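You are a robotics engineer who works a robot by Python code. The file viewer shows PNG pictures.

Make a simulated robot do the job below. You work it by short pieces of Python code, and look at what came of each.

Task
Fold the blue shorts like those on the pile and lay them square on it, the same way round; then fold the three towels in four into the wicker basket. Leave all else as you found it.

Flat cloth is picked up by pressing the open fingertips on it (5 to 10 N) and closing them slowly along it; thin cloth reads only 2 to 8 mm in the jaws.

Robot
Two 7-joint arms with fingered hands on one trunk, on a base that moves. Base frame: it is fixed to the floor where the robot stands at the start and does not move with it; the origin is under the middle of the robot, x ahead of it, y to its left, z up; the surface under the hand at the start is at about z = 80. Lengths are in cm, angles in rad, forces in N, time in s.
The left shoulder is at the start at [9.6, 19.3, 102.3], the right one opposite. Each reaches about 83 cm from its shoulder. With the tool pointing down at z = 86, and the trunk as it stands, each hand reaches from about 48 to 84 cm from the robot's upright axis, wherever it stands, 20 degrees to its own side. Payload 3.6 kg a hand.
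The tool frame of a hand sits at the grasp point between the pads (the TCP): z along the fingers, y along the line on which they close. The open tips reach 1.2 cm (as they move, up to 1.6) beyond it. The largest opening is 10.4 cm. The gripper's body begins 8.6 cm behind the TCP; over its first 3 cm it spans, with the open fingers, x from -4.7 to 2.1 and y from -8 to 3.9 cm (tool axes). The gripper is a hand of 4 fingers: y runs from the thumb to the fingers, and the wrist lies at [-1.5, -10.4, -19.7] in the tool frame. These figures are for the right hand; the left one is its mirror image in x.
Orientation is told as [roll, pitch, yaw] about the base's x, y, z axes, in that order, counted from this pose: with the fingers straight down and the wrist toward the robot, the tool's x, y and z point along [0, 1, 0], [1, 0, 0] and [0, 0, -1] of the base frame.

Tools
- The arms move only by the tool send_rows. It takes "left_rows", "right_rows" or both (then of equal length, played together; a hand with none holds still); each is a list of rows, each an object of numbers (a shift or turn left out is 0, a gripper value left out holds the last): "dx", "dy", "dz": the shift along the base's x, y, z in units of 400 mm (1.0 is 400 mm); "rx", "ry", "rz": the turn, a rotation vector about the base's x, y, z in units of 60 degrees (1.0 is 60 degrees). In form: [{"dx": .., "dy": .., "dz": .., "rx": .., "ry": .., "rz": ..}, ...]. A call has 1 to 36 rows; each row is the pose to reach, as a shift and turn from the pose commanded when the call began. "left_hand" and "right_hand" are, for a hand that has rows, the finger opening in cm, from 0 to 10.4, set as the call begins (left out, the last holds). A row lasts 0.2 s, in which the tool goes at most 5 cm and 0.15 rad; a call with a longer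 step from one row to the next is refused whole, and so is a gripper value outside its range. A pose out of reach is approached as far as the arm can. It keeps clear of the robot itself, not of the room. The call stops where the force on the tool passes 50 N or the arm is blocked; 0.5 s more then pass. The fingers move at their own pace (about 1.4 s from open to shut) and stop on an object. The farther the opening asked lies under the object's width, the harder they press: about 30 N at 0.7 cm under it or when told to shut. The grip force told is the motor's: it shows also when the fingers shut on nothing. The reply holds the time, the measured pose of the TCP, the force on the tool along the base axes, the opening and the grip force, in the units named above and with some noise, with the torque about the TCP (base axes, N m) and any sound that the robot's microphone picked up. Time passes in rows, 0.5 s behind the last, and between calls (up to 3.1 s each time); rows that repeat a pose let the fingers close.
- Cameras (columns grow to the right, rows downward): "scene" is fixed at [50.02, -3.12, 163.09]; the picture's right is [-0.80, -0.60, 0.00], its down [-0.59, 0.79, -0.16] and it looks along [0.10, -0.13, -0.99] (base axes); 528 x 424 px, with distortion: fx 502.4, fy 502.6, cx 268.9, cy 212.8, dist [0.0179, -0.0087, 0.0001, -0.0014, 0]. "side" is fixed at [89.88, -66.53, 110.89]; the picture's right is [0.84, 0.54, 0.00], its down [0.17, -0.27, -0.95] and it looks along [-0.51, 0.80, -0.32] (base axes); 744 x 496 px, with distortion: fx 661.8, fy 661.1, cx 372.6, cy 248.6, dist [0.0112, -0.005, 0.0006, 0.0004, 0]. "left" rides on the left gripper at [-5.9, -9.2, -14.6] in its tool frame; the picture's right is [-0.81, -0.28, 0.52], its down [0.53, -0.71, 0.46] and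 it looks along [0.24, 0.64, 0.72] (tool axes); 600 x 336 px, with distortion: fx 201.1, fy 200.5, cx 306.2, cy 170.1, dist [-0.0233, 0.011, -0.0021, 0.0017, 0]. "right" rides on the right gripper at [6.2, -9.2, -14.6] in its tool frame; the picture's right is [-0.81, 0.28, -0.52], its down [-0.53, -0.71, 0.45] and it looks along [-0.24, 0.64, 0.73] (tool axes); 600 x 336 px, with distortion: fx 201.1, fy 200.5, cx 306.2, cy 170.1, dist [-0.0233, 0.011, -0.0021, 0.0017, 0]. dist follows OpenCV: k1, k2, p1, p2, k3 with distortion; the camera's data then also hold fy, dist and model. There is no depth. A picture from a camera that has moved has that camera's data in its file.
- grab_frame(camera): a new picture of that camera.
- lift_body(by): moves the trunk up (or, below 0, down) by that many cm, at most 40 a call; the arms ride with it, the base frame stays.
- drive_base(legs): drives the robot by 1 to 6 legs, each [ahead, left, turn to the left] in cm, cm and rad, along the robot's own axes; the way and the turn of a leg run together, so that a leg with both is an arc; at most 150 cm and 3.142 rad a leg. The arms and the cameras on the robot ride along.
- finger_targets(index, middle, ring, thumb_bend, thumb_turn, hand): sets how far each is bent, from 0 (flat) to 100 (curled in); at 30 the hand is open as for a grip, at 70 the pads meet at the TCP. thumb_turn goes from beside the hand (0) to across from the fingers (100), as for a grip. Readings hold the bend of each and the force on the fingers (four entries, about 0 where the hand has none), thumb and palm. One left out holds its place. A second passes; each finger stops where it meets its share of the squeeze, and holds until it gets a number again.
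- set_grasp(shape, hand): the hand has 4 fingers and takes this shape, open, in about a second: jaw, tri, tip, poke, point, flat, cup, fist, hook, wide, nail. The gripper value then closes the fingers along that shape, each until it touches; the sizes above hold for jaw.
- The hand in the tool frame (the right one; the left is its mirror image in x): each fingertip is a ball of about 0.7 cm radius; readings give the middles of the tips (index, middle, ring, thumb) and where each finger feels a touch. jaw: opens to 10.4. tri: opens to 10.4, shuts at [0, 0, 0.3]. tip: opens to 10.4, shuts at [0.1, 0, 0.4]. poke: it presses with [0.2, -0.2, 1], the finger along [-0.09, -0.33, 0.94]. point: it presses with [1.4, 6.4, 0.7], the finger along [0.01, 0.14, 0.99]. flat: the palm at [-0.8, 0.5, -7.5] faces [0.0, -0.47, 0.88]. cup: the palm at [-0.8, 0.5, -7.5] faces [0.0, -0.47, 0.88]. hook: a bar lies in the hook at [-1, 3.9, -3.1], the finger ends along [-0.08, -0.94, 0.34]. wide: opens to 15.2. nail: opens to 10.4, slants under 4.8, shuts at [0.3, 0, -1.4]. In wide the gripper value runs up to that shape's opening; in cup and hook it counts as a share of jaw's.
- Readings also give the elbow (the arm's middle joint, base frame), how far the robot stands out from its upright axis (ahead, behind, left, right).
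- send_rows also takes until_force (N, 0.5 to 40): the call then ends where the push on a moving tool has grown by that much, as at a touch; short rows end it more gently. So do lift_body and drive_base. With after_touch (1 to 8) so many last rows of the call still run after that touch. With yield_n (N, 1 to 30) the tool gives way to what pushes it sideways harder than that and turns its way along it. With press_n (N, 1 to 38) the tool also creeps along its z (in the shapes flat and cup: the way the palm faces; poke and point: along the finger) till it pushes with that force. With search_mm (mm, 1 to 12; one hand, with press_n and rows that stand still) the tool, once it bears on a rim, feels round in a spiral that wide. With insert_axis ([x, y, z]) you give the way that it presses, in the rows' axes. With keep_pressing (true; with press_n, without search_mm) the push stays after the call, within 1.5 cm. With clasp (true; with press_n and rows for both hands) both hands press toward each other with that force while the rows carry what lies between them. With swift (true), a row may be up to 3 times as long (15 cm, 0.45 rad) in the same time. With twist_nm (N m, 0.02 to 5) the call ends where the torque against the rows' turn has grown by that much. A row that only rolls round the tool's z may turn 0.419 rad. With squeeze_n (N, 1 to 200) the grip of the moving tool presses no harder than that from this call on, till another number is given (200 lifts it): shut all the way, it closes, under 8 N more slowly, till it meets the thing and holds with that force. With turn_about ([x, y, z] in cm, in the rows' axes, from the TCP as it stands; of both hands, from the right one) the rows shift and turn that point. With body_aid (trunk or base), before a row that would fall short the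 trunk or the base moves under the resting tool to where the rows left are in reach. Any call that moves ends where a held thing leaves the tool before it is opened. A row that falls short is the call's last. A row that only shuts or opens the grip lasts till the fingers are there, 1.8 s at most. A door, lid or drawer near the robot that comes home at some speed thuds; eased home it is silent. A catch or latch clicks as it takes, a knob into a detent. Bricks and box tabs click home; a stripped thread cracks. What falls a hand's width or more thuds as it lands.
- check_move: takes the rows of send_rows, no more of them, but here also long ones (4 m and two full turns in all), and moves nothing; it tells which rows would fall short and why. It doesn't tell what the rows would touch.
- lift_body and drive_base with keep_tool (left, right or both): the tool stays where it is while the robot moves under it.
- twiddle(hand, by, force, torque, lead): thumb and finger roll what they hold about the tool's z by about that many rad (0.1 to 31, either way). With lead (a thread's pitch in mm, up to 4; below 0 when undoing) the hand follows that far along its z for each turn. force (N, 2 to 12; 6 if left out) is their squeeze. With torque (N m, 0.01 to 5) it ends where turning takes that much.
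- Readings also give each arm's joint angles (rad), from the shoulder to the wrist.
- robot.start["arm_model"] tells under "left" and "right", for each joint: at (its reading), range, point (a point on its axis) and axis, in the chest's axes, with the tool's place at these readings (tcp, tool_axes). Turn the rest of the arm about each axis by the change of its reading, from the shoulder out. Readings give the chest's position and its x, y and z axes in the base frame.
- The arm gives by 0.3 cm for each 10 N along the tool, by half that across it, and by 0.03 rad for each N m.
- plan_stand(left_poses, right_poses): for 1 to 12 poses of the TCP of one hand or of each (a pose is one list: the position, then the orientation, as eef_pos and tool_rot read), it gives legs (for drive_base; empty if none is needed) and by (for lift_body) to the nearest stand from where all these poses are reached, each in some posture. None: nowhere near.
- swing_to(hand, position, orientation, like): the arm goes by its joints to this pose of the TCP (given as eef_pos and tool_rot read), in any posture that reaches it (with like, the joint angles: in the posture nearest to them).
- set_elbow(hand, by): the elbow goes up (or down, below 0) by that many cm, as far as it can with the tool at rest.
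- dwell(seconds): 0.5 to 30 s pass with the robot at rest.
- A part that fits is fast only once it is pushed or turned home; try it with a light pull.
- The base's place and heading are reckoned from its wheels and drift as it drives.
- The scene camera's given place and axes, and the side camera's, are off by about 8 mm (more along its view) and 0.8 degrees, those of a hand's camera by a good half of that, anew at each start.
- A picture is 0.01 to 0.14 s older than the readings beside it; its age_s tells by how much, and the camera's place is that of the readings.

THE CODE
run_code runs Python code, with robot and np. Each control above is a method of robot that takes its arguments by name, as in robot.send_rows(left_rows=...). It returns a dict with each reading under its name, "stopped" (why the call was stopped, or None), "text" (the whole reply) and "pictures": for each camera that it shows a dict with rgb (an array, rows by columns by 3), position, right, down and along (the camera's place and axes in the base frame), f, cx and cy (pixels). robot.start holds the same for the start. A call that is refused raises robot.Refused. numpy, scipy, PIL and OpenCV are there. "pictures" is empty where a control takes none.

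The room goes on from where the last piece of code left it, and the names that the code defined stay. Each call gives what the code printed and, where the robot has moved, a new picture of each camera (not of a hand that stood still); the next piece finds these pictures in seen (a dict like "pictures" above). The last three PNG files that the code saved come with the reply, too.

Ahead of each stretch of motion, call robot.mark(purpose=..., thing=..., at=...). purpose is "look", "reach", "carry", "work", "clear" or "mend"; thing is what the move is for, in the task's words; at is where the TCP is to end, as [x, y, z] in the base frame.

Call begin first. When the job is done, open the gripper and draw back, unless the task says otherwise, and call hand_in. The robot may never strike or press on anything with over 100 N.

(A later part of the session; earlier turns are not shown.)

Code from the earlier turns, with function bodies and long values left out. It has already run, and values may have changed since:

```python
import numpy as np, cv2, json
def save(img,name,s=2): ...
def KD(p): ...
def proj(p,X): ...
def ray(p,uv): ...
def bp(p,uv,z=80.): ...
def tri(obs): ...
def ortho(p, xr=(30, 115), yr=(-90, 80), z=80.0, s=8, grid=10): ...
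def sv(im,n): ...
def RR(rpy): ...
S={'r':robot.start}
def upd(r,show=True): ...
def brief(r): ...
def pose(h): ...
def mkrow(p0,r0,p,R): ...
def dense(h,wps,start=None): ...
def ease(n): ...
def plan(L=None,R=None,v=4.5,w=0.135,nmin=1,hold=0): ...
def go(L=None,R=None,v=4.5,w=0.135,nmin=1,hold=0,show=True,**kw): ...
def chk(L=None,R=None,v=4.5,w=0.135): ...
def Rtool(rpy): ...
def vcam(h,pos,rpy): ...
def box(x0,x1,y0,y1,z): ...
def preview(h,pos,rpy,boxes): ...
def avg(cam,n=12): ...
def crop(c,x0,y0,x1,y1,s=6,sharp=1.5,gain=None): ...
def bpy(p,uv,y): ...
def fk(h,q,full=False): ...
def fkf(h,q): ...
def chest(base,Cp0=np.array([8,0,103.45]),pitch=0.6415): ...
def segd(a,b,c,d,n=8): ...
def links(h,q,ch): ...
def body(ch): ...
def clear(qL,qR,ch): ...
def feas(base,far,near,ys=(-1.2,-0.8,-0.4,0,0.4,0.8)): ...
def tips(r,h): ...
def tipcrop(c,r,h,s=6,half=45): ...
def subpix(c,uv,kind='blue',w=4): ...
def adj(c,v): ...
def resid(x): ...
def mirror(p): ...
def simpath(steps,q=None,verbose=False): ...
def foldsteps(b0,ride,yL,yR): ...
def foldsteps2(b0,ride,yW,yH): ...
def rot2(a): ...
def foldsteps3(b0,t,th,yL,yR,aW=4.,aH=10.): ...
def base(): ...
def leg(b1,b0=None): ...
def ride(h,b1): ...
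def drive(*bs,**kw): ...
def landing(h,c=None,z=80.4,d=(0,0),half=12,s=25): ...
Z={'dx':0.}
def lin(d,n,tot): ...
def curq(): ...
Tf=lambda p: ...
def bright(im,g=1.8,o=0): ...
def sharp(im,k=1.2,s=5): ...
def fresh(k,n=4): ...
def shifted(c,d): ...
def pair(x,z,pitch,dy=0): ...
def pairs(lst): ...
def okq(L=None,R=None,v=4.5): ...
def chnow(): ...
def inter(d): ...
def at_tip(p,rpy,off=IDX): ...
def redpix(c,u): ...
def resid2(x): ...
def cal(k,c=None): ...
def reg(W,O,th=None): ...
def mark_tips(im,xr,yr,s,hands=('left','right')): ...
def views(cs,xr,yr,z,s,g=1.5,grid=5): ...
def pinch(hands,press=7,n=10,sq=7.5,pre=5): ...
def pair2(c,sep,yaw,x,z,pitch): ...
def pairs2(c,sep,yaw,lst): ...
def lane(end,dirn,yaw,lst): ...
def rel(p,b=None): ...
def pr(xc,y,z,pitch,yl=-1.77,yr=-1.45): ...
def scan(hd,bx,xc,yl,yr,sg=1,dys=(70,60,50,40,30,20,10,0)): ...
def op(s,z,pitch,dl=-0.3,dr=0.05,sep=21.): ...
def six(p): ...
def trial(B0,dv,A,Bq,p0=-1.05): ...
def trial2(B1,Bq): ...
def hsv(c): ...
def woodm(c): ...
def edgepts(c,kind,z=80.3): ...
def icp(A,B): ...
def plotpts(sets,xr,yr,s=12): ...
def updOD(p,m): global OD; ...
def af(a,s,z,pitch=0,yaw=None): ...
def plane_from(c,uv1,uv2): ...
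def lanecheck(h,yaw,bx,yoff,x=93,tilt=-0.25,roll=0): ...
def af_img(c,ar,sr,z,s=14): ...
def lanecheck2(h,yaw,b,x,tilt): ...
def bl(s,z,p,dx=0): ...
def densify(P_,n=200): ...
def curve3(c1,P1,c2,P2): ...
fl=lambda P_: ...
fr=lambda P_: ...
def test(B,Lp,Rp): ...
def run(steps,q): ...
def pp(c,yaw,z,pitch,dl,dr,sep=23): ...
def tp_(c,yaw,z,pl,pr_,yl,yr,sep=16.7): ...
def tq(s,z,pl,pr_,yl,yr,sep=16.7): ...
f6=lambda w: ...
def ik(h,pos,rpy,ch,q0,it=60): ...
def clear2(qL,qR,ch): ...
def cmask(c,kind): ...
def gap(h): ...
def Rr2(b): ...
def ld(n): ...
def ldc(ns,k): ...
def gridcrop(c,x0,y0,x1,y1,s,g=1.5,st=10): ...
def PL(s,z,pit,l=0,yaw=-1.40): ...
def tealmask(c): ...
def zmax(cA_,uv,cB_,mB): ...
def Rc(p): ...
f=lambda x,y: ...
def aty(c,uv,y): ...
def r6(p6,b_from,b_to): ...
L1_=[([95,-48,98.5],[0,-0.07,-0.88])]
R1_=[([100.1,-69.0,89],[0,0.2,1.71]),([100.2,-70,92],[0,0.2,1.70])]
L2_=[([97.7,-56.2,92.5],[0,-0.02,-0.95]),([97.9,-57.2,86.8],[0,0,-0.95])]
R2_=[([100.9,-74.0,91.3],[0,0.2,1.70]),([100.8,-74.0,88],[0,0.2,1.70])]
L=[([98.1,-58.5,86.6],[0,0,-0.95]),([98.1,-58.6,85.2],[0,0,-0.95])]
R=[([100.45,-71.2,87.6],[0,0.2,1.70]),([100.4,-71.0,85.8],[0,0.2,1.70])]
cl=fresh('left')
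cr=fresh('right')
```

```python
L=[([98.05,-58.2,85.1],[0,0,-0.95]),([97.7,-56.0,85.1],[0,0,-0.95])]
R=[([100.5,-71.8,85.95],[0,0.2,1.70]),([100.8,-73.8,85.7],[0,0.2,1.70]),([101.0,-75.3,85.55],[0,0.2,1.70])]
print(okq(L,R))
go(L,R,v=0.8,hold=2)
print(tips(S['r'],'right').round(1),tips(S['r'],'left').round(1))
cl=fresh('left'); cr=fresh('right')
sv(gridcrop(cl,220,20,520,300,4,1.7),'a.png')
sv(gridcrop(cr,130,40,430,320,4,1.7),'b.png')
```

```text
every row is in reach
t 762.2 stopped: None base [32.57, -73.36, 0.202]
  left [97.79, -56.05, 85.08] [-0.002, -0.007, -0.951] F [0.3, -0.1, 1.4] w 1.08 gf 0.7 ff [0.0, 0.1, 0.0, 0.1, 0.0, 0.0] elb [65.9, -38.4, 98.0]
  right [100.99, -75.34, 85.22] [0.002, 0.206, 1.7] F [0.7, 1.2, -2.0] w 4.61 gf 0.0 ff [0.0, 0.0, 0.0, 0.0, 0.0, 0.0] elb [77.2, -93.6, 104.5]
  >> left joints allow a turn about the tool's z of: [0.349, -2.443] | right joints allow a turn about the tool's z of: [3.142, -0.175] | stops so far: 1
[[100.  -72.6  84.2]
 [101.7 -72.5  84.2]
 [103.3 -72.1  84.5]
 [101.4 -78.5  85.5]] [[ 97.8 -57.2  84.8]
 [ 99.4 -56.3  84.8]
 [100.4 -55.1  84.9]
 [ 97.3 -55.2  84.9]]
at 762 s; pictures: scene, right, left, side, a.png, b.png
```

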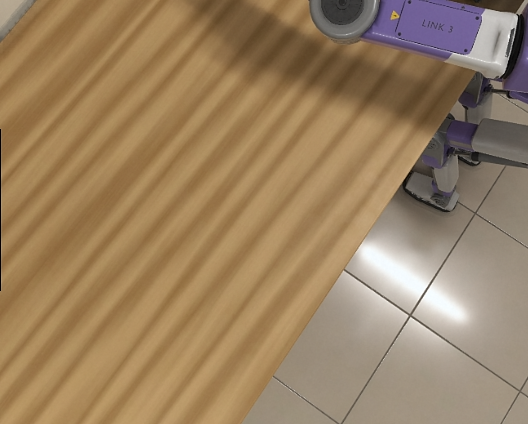

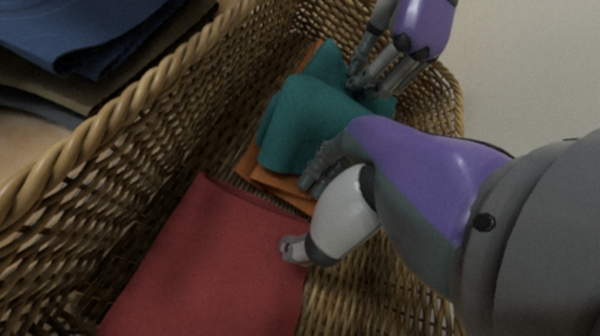

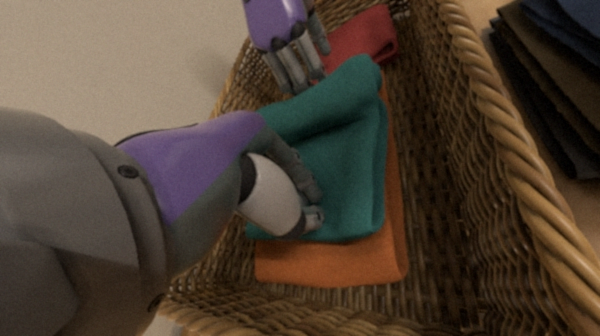

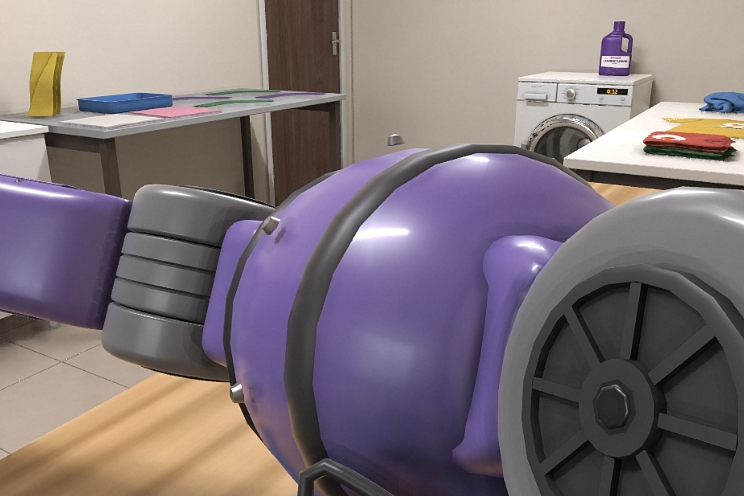

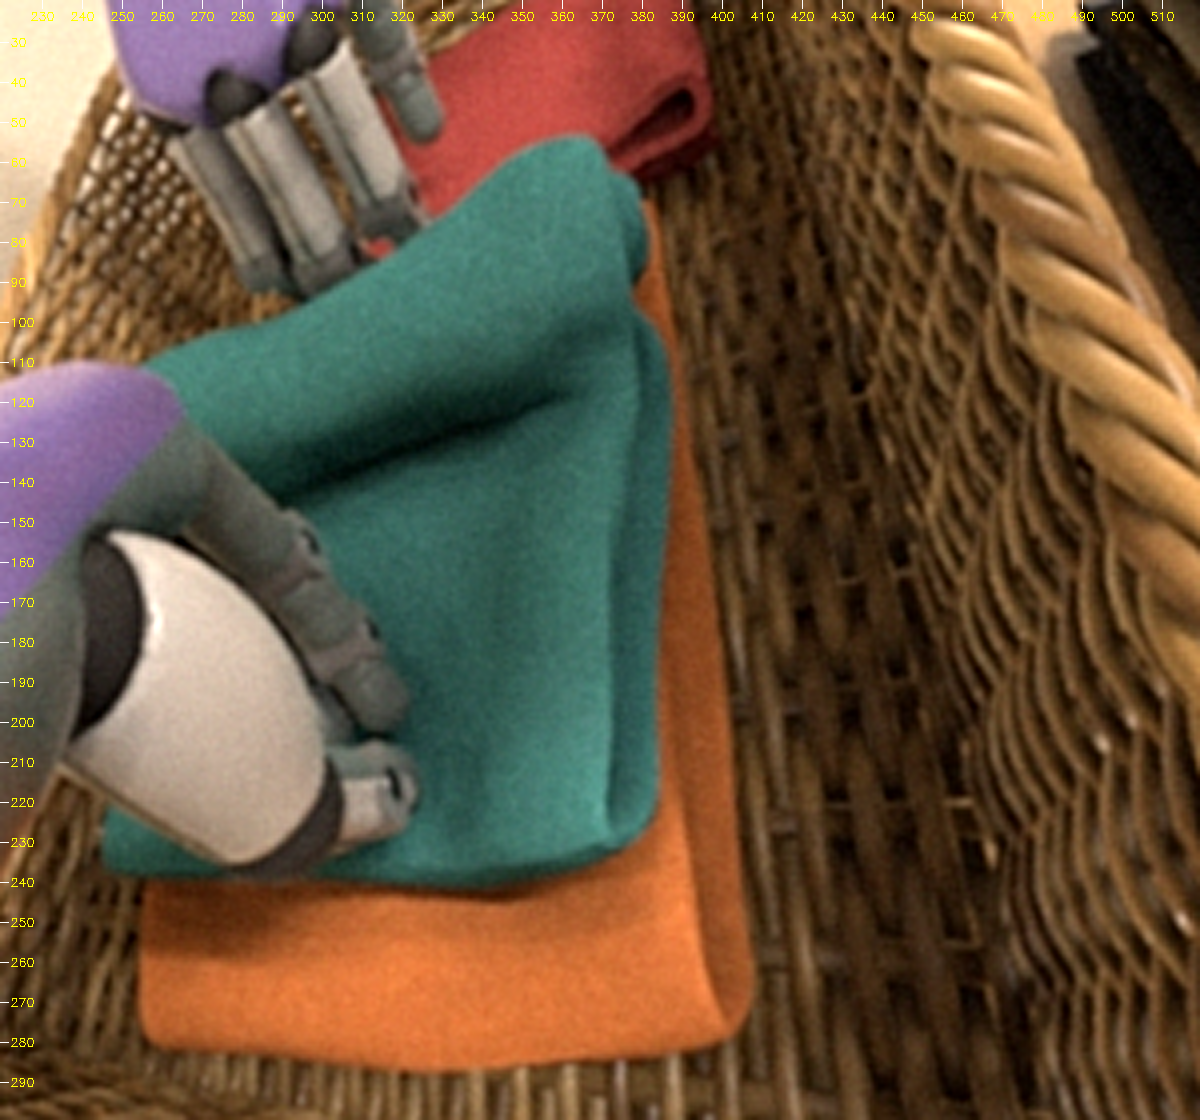

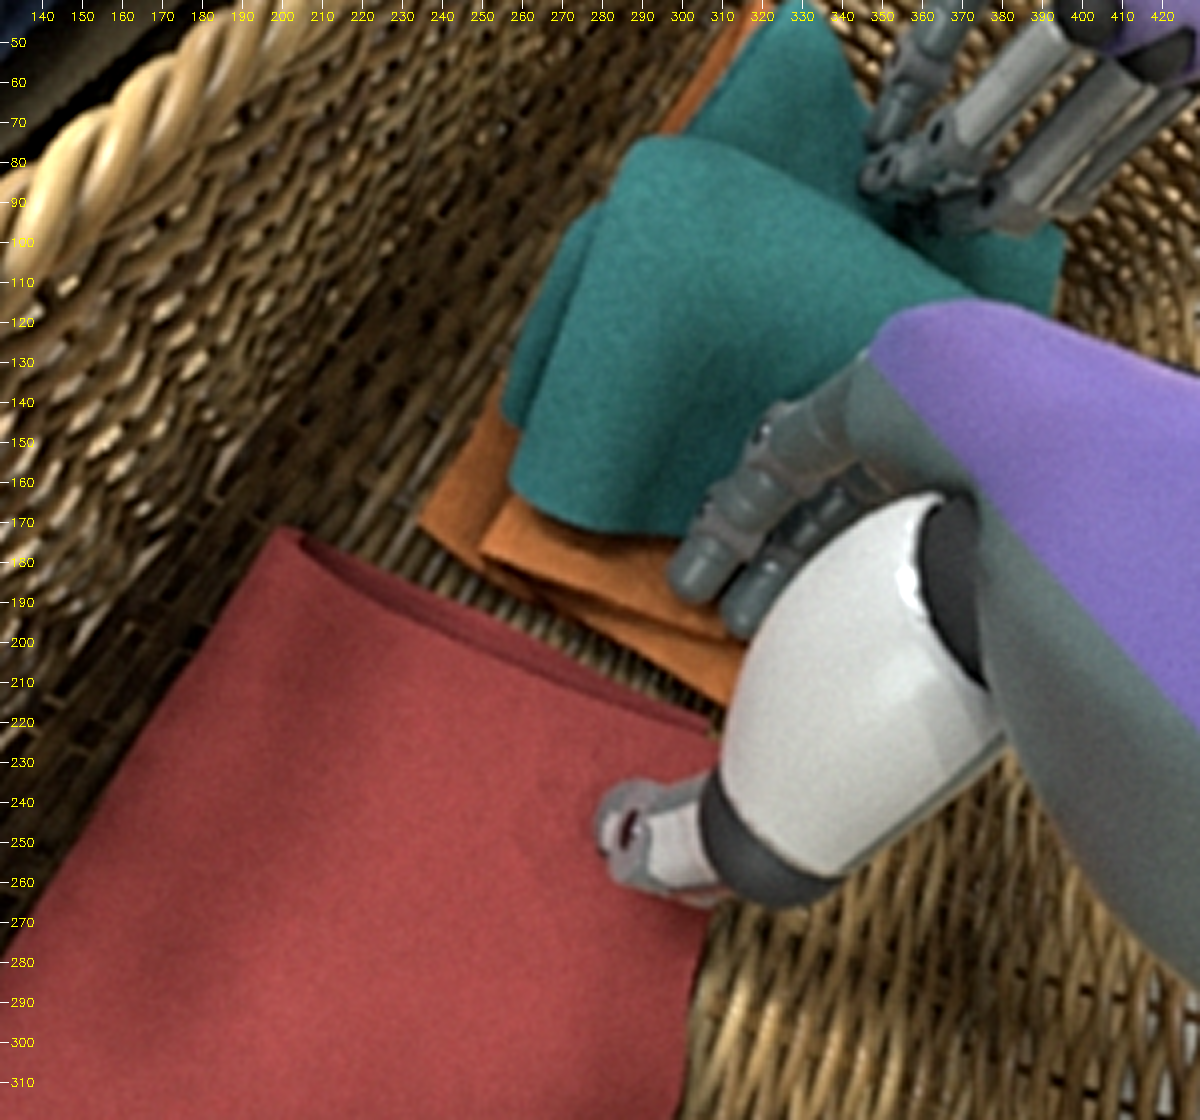

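```python
robot.mark(purpose='mend',thing='teal towel',at=[100.0,-66.4,86.0])
L=[([97.6,-55.8,88.5],[0,0,-0.95]),([94.5,-48.5,97],[0,-0.05,-0.95])]
R=[([101,-75.4,88.5],[0,0.16,1.70]),([100.6,-72,92],[0,0.08,1.71]),([100.0,-66.4,91.5],[0,0.03,1.72])]
print(okq(L,R))
if okq(L,R).startswith('every'):
    go(L,R,v=3.0,right_hand=8.5)
    cl=fresh('left'); cr=fresh('right')
    sv(gridcrop(cl,260,20,500,260,4,1.7),'a.png')
    sv(gridcrop(cr,150,60,420,336,4,1.7),'b.png')
    sv(views([cr,cl],(86,114),(-82,-46),86,20,1.8),'c.png')
```

```text
every row is in reach
t 764.4 stopped: None base [32.57, -73.36, 0.202]
  left [94.52, -48.47, 96.95] [0.0, -0.047, -0.944] F [-0.1, 0.3, -0.3] w 1.58 gf 0.0 ff [0.0, 0.0, 0.1, 0.1, 0.0, 0.1] elb [63.5, -34.2, 103.2]
  right [100.0, -66.41, 91.44] [-0.003, 0.037, 1.719] F [0.3, 0.2, -1.9] w 8.24 gf 0.1 ff [0.1, 0.0, 0.1, 0.0, 0.0, 0.0] elb [77.1, -87.9, 106.3]
  >> left joints allow a turn about the tool's z of: [0.524, -2.793] | right joints allow a turn about the tool's z of: [2.793, 0.0] | stops so far: 1
at 764 s; pictures: scene, right, left, side, a.png, b.png, c.png
```

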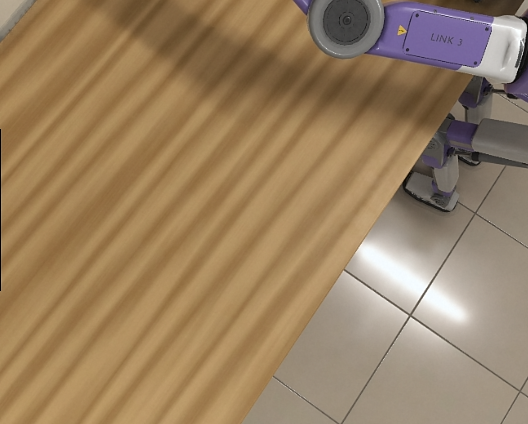

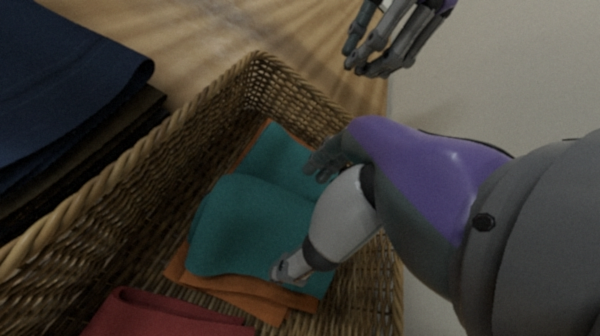

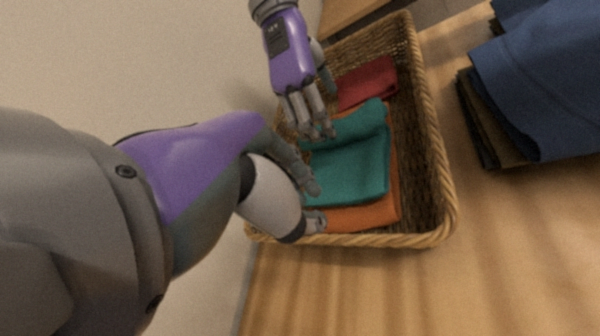

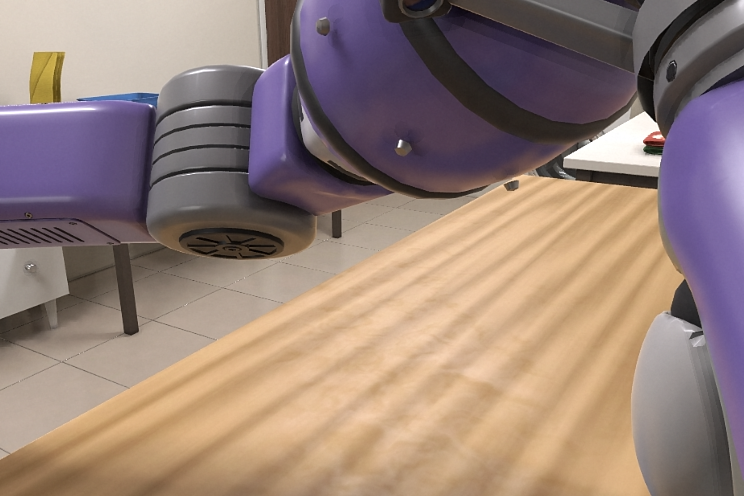

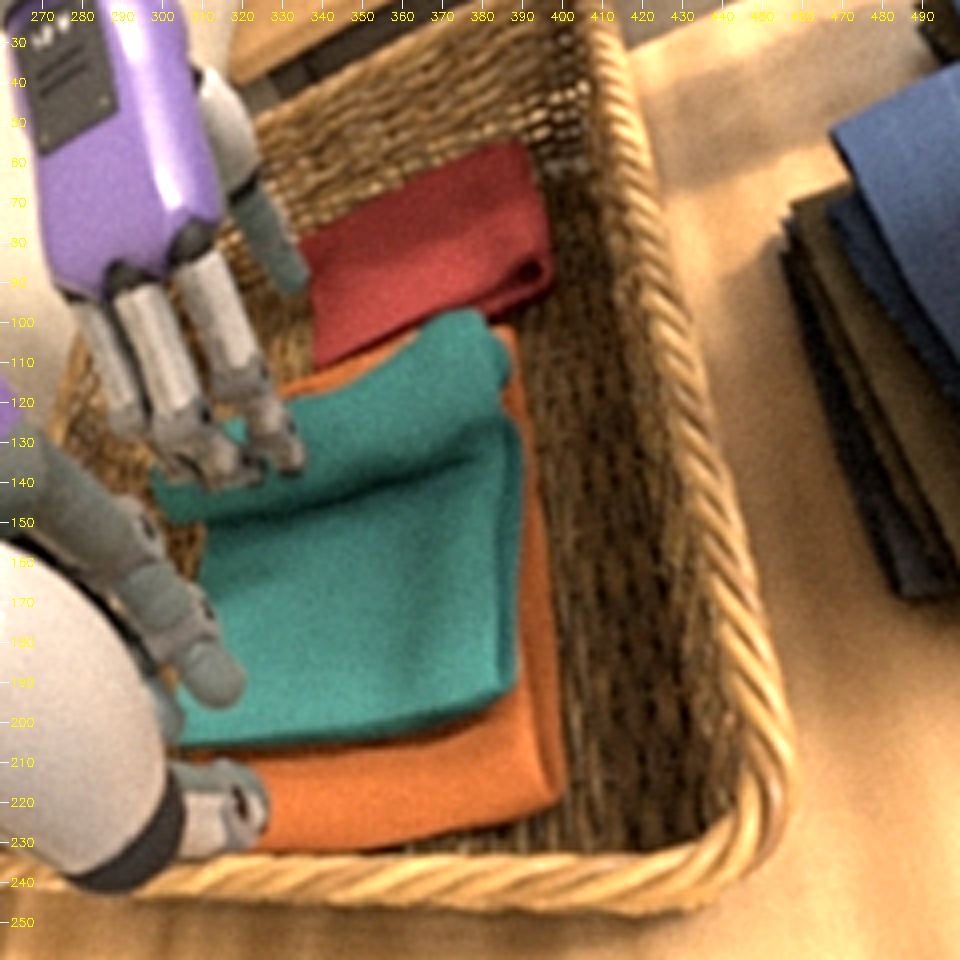

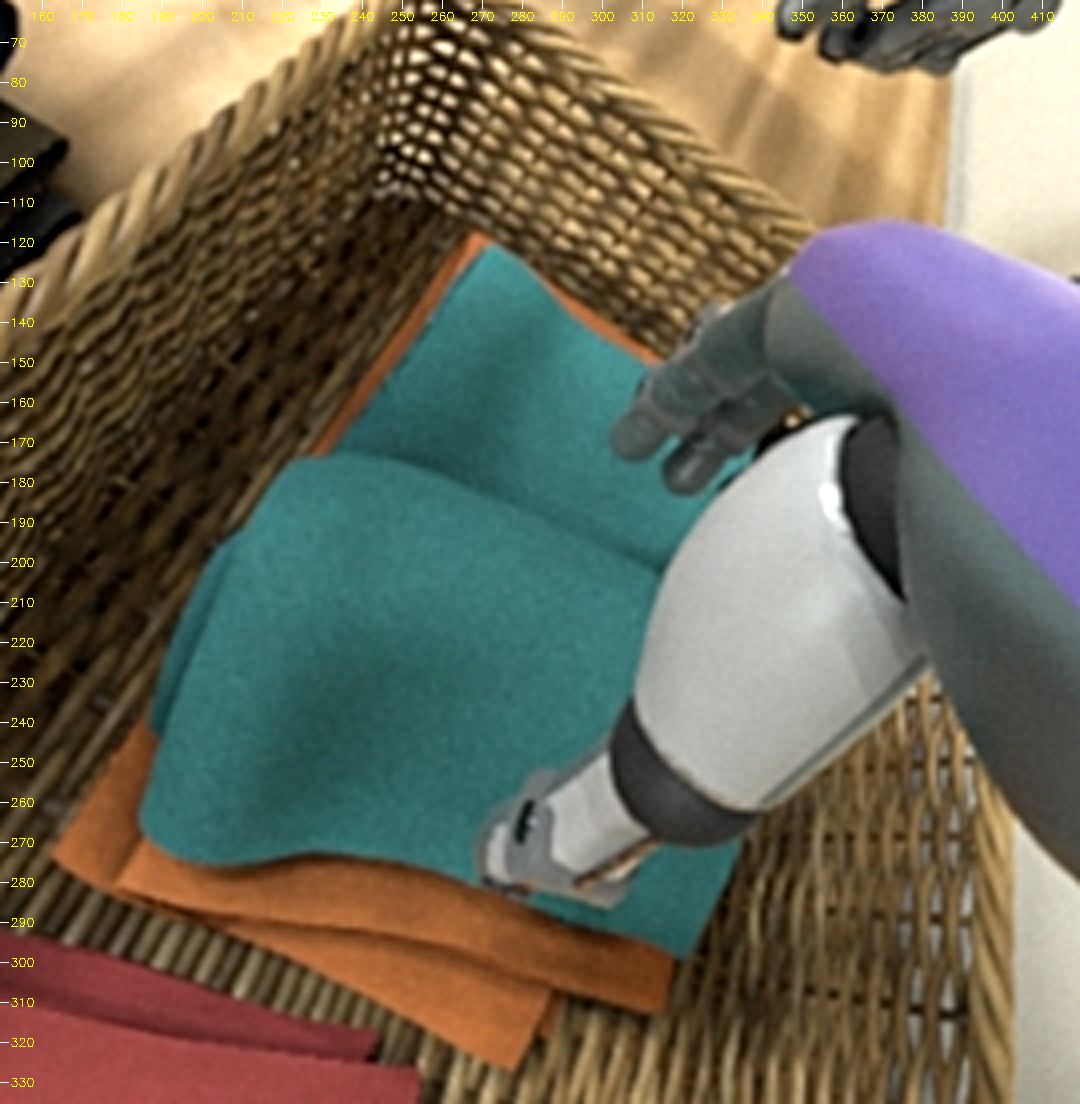

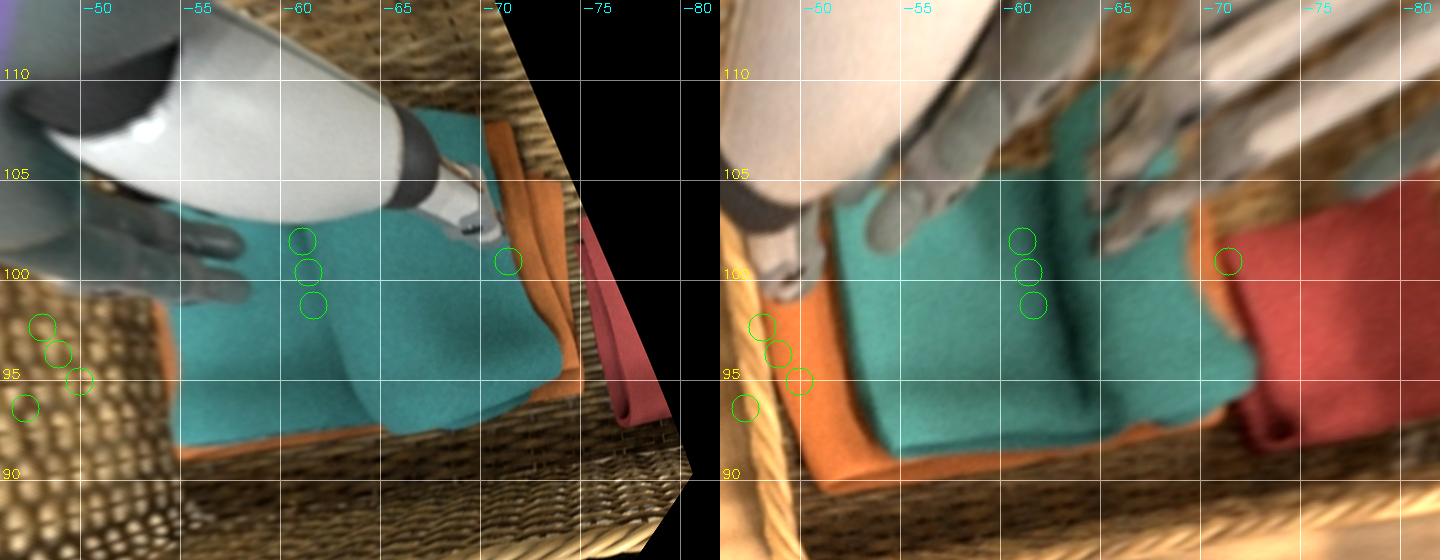

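```python
go(None,[([99.85,-65.4,89],[0,0.03,1.72]),([99.85,-65.4,85.9],[0,0.03,1.72])],v=2.0)
upd(robot.send_rows(right_rows=[Z]*7,right_hand=0,squeeze_n=24)); print(gap('right'))
cl=fresh('left'); cr=fresh('right')
sv(gridcrop(cl,260,20,500,260,4,1.7),'a.png')
sv(gridcrop(cr,150,60,420,336,4,1.7),'b.png')
```

```text
t 765.7 stopped: None base [32.57, -73.36, 0.202]
  left [94.53, -48.48, 96.94] [0.0, -0.047, -0.944] F [0.3, 0.3, -0.5] w 1.58 gf 0.0 ff [0.1, 0.0, 0.0, 0.0, 0.0, 0.0] elb [63.6, -34.2, 103.1]
  right [99.81, -65.37, 85.92] [0.002, 0.028, 1.728] F [0.2, 0.4, -1.9] w 8.24 gf 0.0 ff [0.1, 0.0, 0.0, 0.0, 0.0, 0.1] elb [77.4, -88.4, 103.5]
  >> right joints allow a turn about the tool's z of: [2.793, 0.0] | stops so far: 1
t 767.8 stopped: None base [32.57, -73.36, 0.202]
  left [94.52, -48.48, 96.93] [0.0, -0.047, -0.944] F [0.1, 0.3, -0.2] w 1.58 gf 0.0 ff [0.1, 0.0, 0.1, 0.0, 0.0, 0.0] elb [63.6, -34.2, 103.1]
  right [99.81, -65.38, 85.93] [0.002, 0.028, 1.728] F [0.5, 0.4, -1.7] w 3.1 gf 0.0 ff [0.1, 0.0, 0.0, 0.0, 0.0, 0.0] elb [77.4, -88.4, 103.5]
  >> right joints allow a turn about the tool's z of: [2.793, 0.0] | stops so far: 1
4.76
at 768 s; pictures: scene, right, side, a.png, b.png
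```

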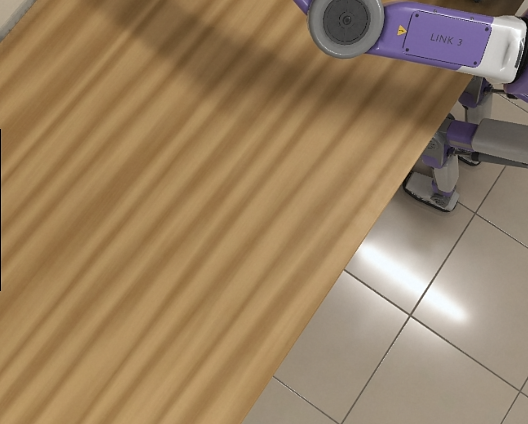

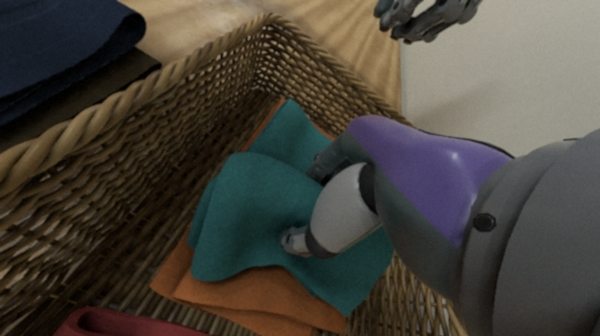

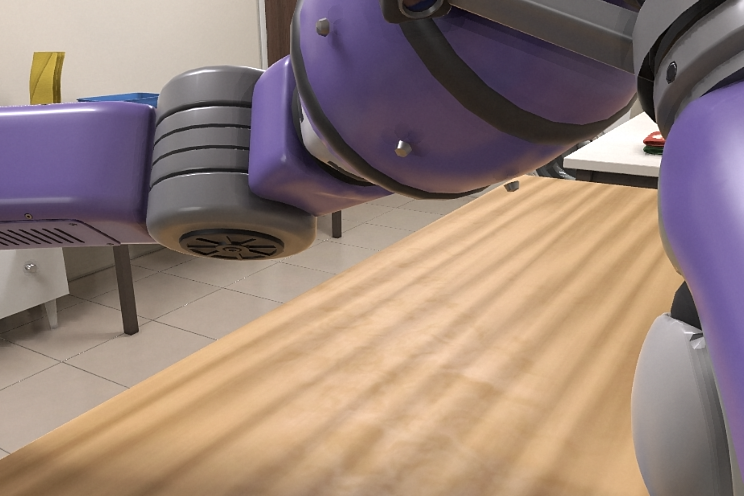

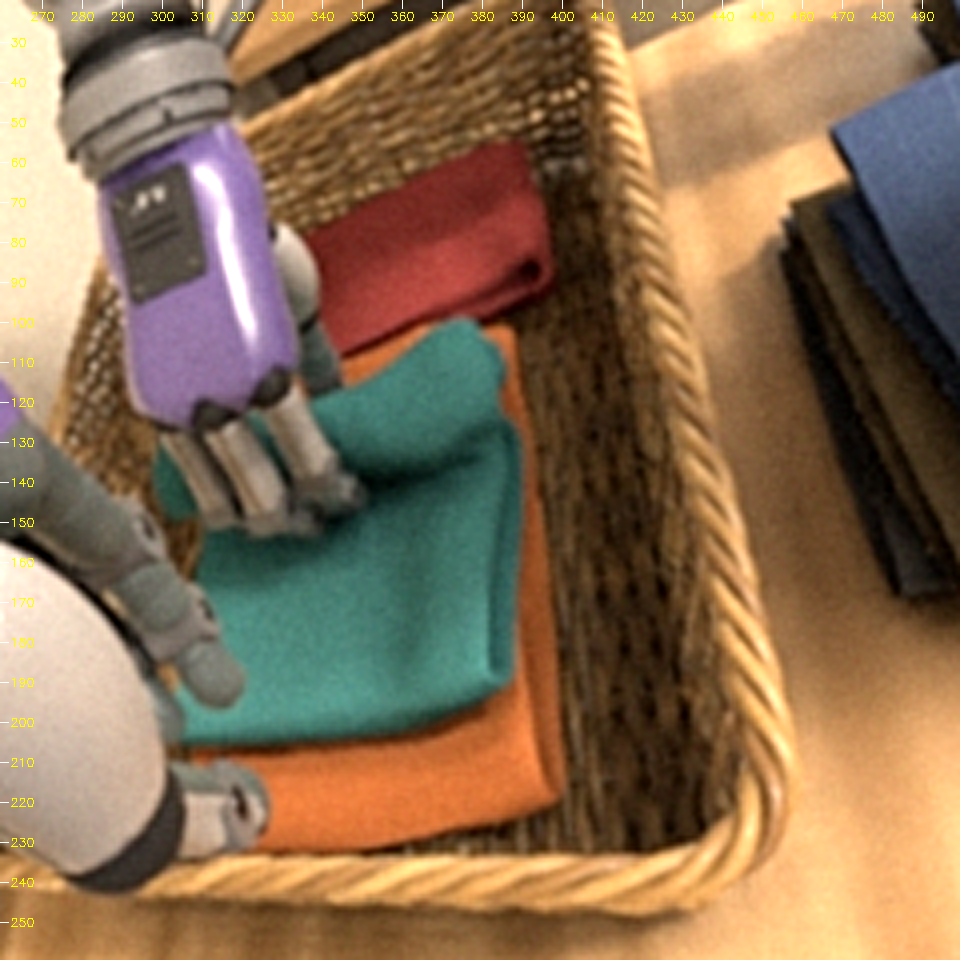

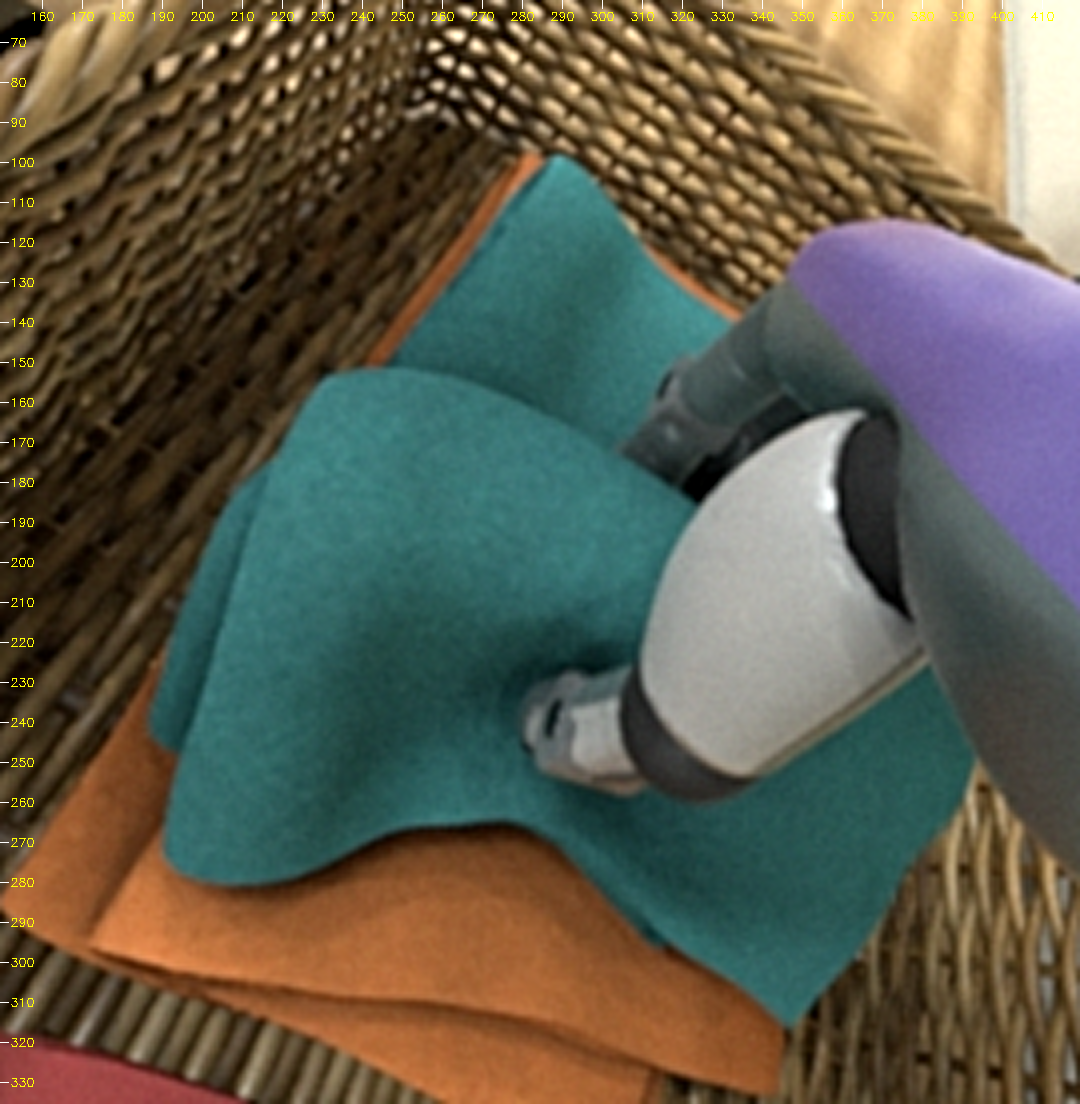

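```python
upd(robot.send_rows(right_rows=[Z]*4,right_hand=0,squeeze_n=24)); print(gap('right'))
if S['r']['right_finger_force']>15 and gap('right')>2.2:
    robot.mark(purpose='mend',thing='teal towel',at=[100.4,-69.6,89])
    go(None,[([99.9,-65.6,88],[0,0.08,1.72]),([100.2,-68,90],[0,0.2,1.72])],v=1.5); print(gap('right'))
cl=fresh('left'); cr=fresh('right')
sv(gridcrop(cl,260,20,500,260,4,1.7),'a.png')
sv(gridcrop(cr,150,60,420,336,4,1.7),'b.png')
```

```text
t 770.5 stopped: None base [32.57, -73.36, 0.202]
  left [94.52, -48.48, 96.93] [0.0, -0.047, -0.944] F [0.1, 0.3, -0.2] w 1.58 gf 0.1 ff [0.1, 0.1, 0.1, 0.0, 0.0, 0.1] elb [63.6, -34.2, 103.1]
  right [99.82, -65.37, 85.95] [0.0, 0.028, 1.728] F [0.3, 0.7, -1.4] w 0.0 gf 23.8 ff [0.1, 0.1, 0.0, 0.0, 0.1, 0.0] elb [77.4, -88.4, 103.5]
  >> right joints allow a turn about the tool's z of: [2.793, 0.0] | stops so far: 1
2.98
t 772.1 stopped: None base [32.57, -73.36, 0.202]
  left [94.53, -48.48, 96.92] [-0.002, -0.047, -0.944] F [0.1, 0.3, -0.2] w 1.58 gf 0.1 ff [0.1, 0.0, 0.0, 0.1, 0.0, 0.0] elb [63.6, -34.2, 103.1]
  right [100.19, -68.02, 89.95] [0.0, 0.196, 1.719] F [-0.1, 1.1, -2.8] w 0.0 gf 23.9 ff [0.0, 0.0, 0.1, 0.0, 0.1, 0.0] elb [76.9, -86.6, 106.7]
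  >> right joints allow a turn about the tool's z of: [2.793, 0.0] | stops so far: 1
2.9
at 772 s; pictures: scene, right, side, a.png, b.png
```

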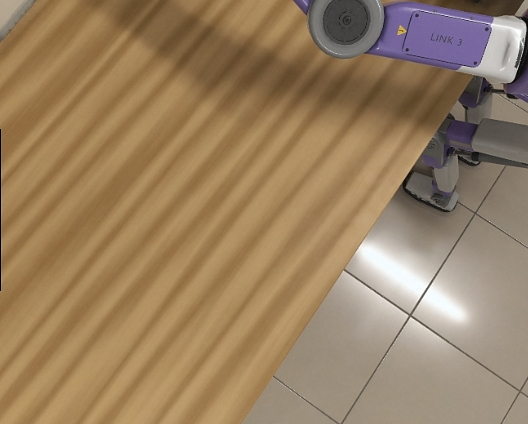

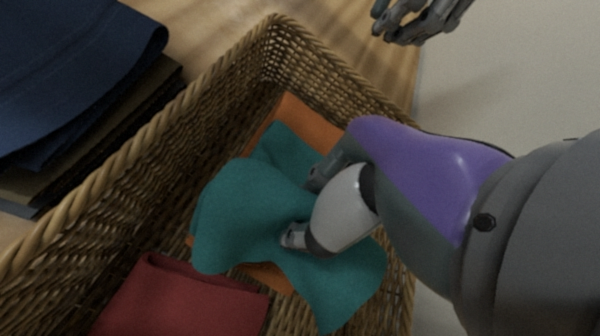

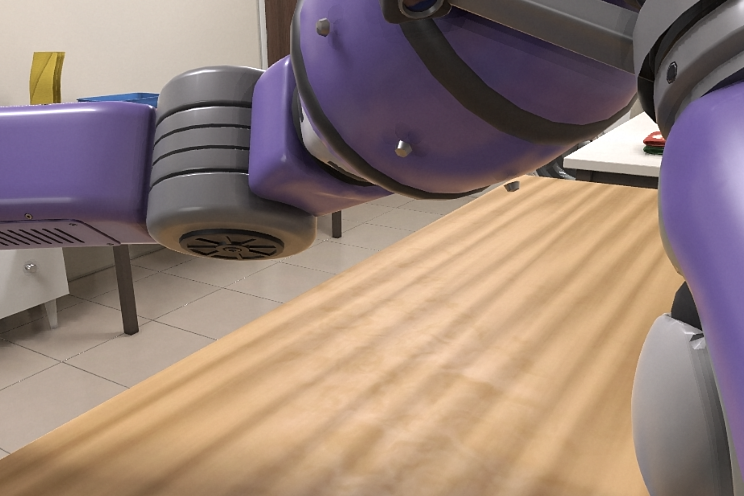

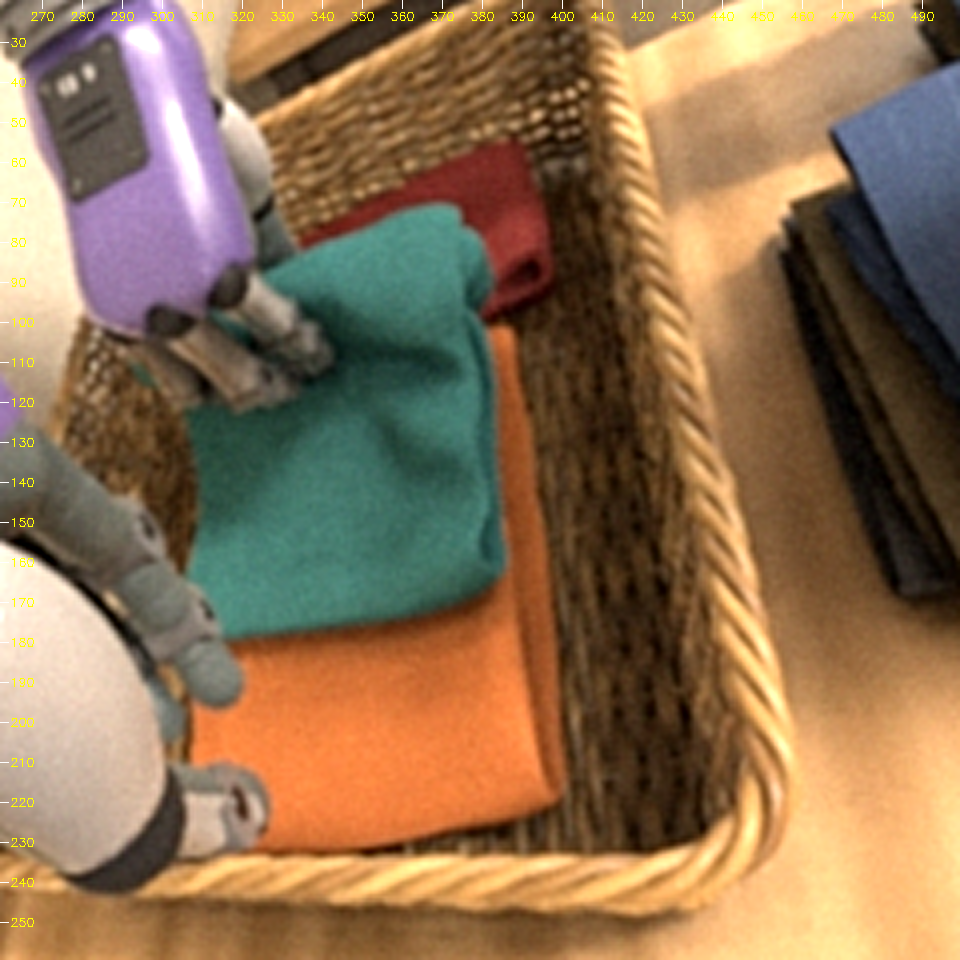

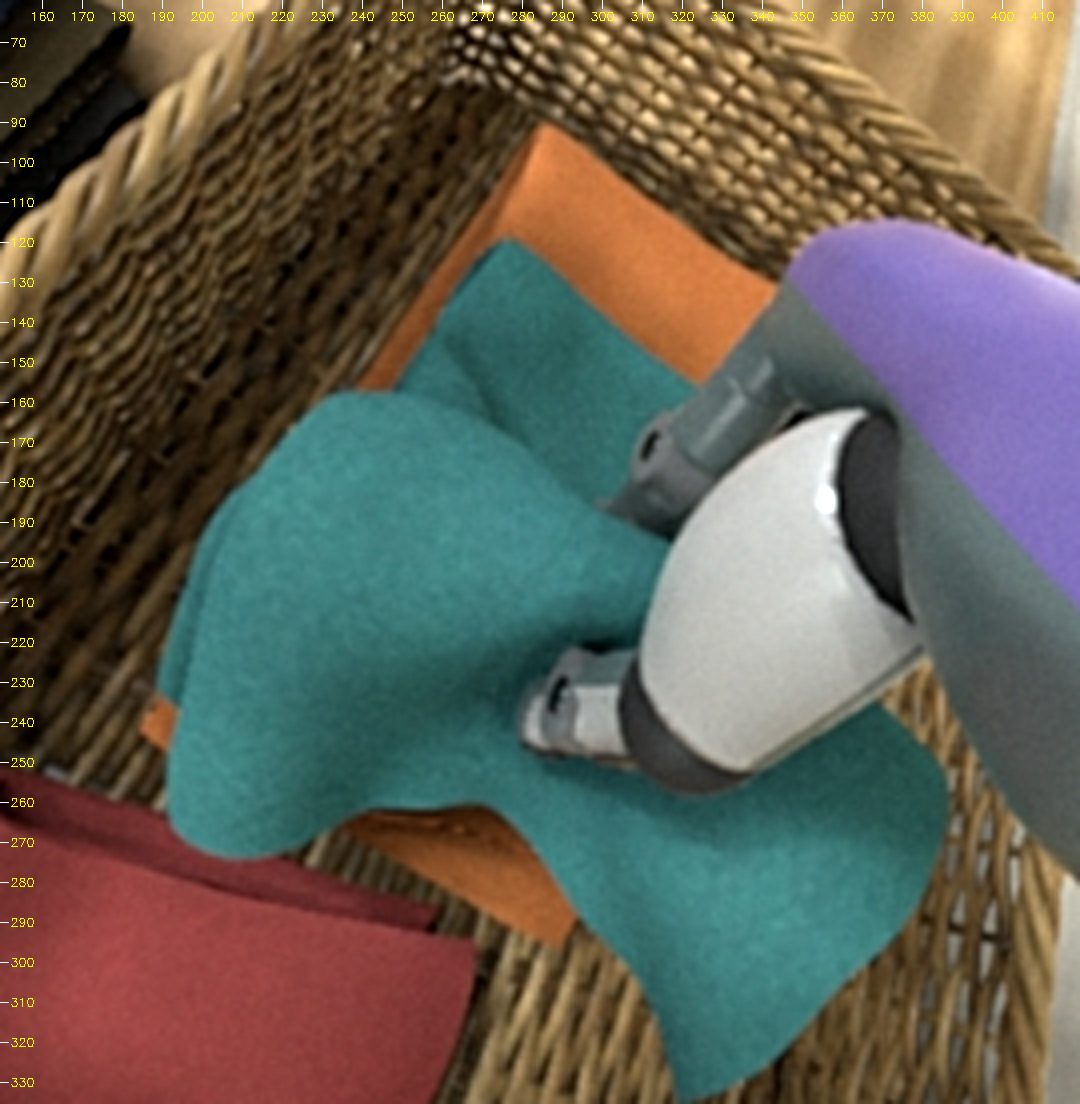

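```python
X,e=tri([(cr,np.array([(276,119)],float)),(cl,np.array([(384,162)],float))]); print('fold near',X.round(1),e)
X,e=tri([(cr,np.array([(192,265)],float)),(cl,np.array([(373,72)],float))]); print('hem near',X.round(1),e)
R=[([100.45,-69.8,89.2],[0,0.22,1.71]),([100.4,-69.5,86.5],[0,0.12,1.71])]
print(okq(None,R))
go(None,R,v=1.3); print(gap('right'))
cl=fresh('left'); cr=fresh('right')
sv(gridcrop(cl,260,20,500,260,4,1.7),'a.png')
sv(gridcrop(cr,150,60,420,336,4,1.7),'b.png')
sv(views([cr,cl],(86,114),(-82,-46),84,20,1.8),'c.png')
```

```text
fold near [ 92.4 -59.3  85.7] [array([[-1.7, -0.7]]), array([[-1.6,  0.4]])]
hem near [ 95.5 -75.9  88.7] [array([[-5.4, -1.2]]), array([[-2.,  1.]])]
every row is in reach
t 773.6 stopped: None base [32.57, -73.36, 0.202]
  left [94.53, -48.48, 96.92] [-0.002, -0.047, -0.944] F [0.0, 0.2, -0.4] w 1.58 gf 0.1 ff [0.1, 0.0, 0.0, 0.0, 0.1, 0.1] elb [63.6, -34.2, 103.1]
  right [100.45, -69.49, 86.54] [-0.002, 0.124, 1.709] F [0.4, 0.2, -1.9] w 0.0 gf 23.6 ff [0.0, 0.0, 0.1, 0.1, 0.0, 0.0] elb [77.4, -90.3, 104.2]
  >> right joints allow a turn about the tool's z of: [2.967, 0.0] | stops so far: 1
3.03
at 774 s; pictures: scene, right, side, a.png, b.png, c.png
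```

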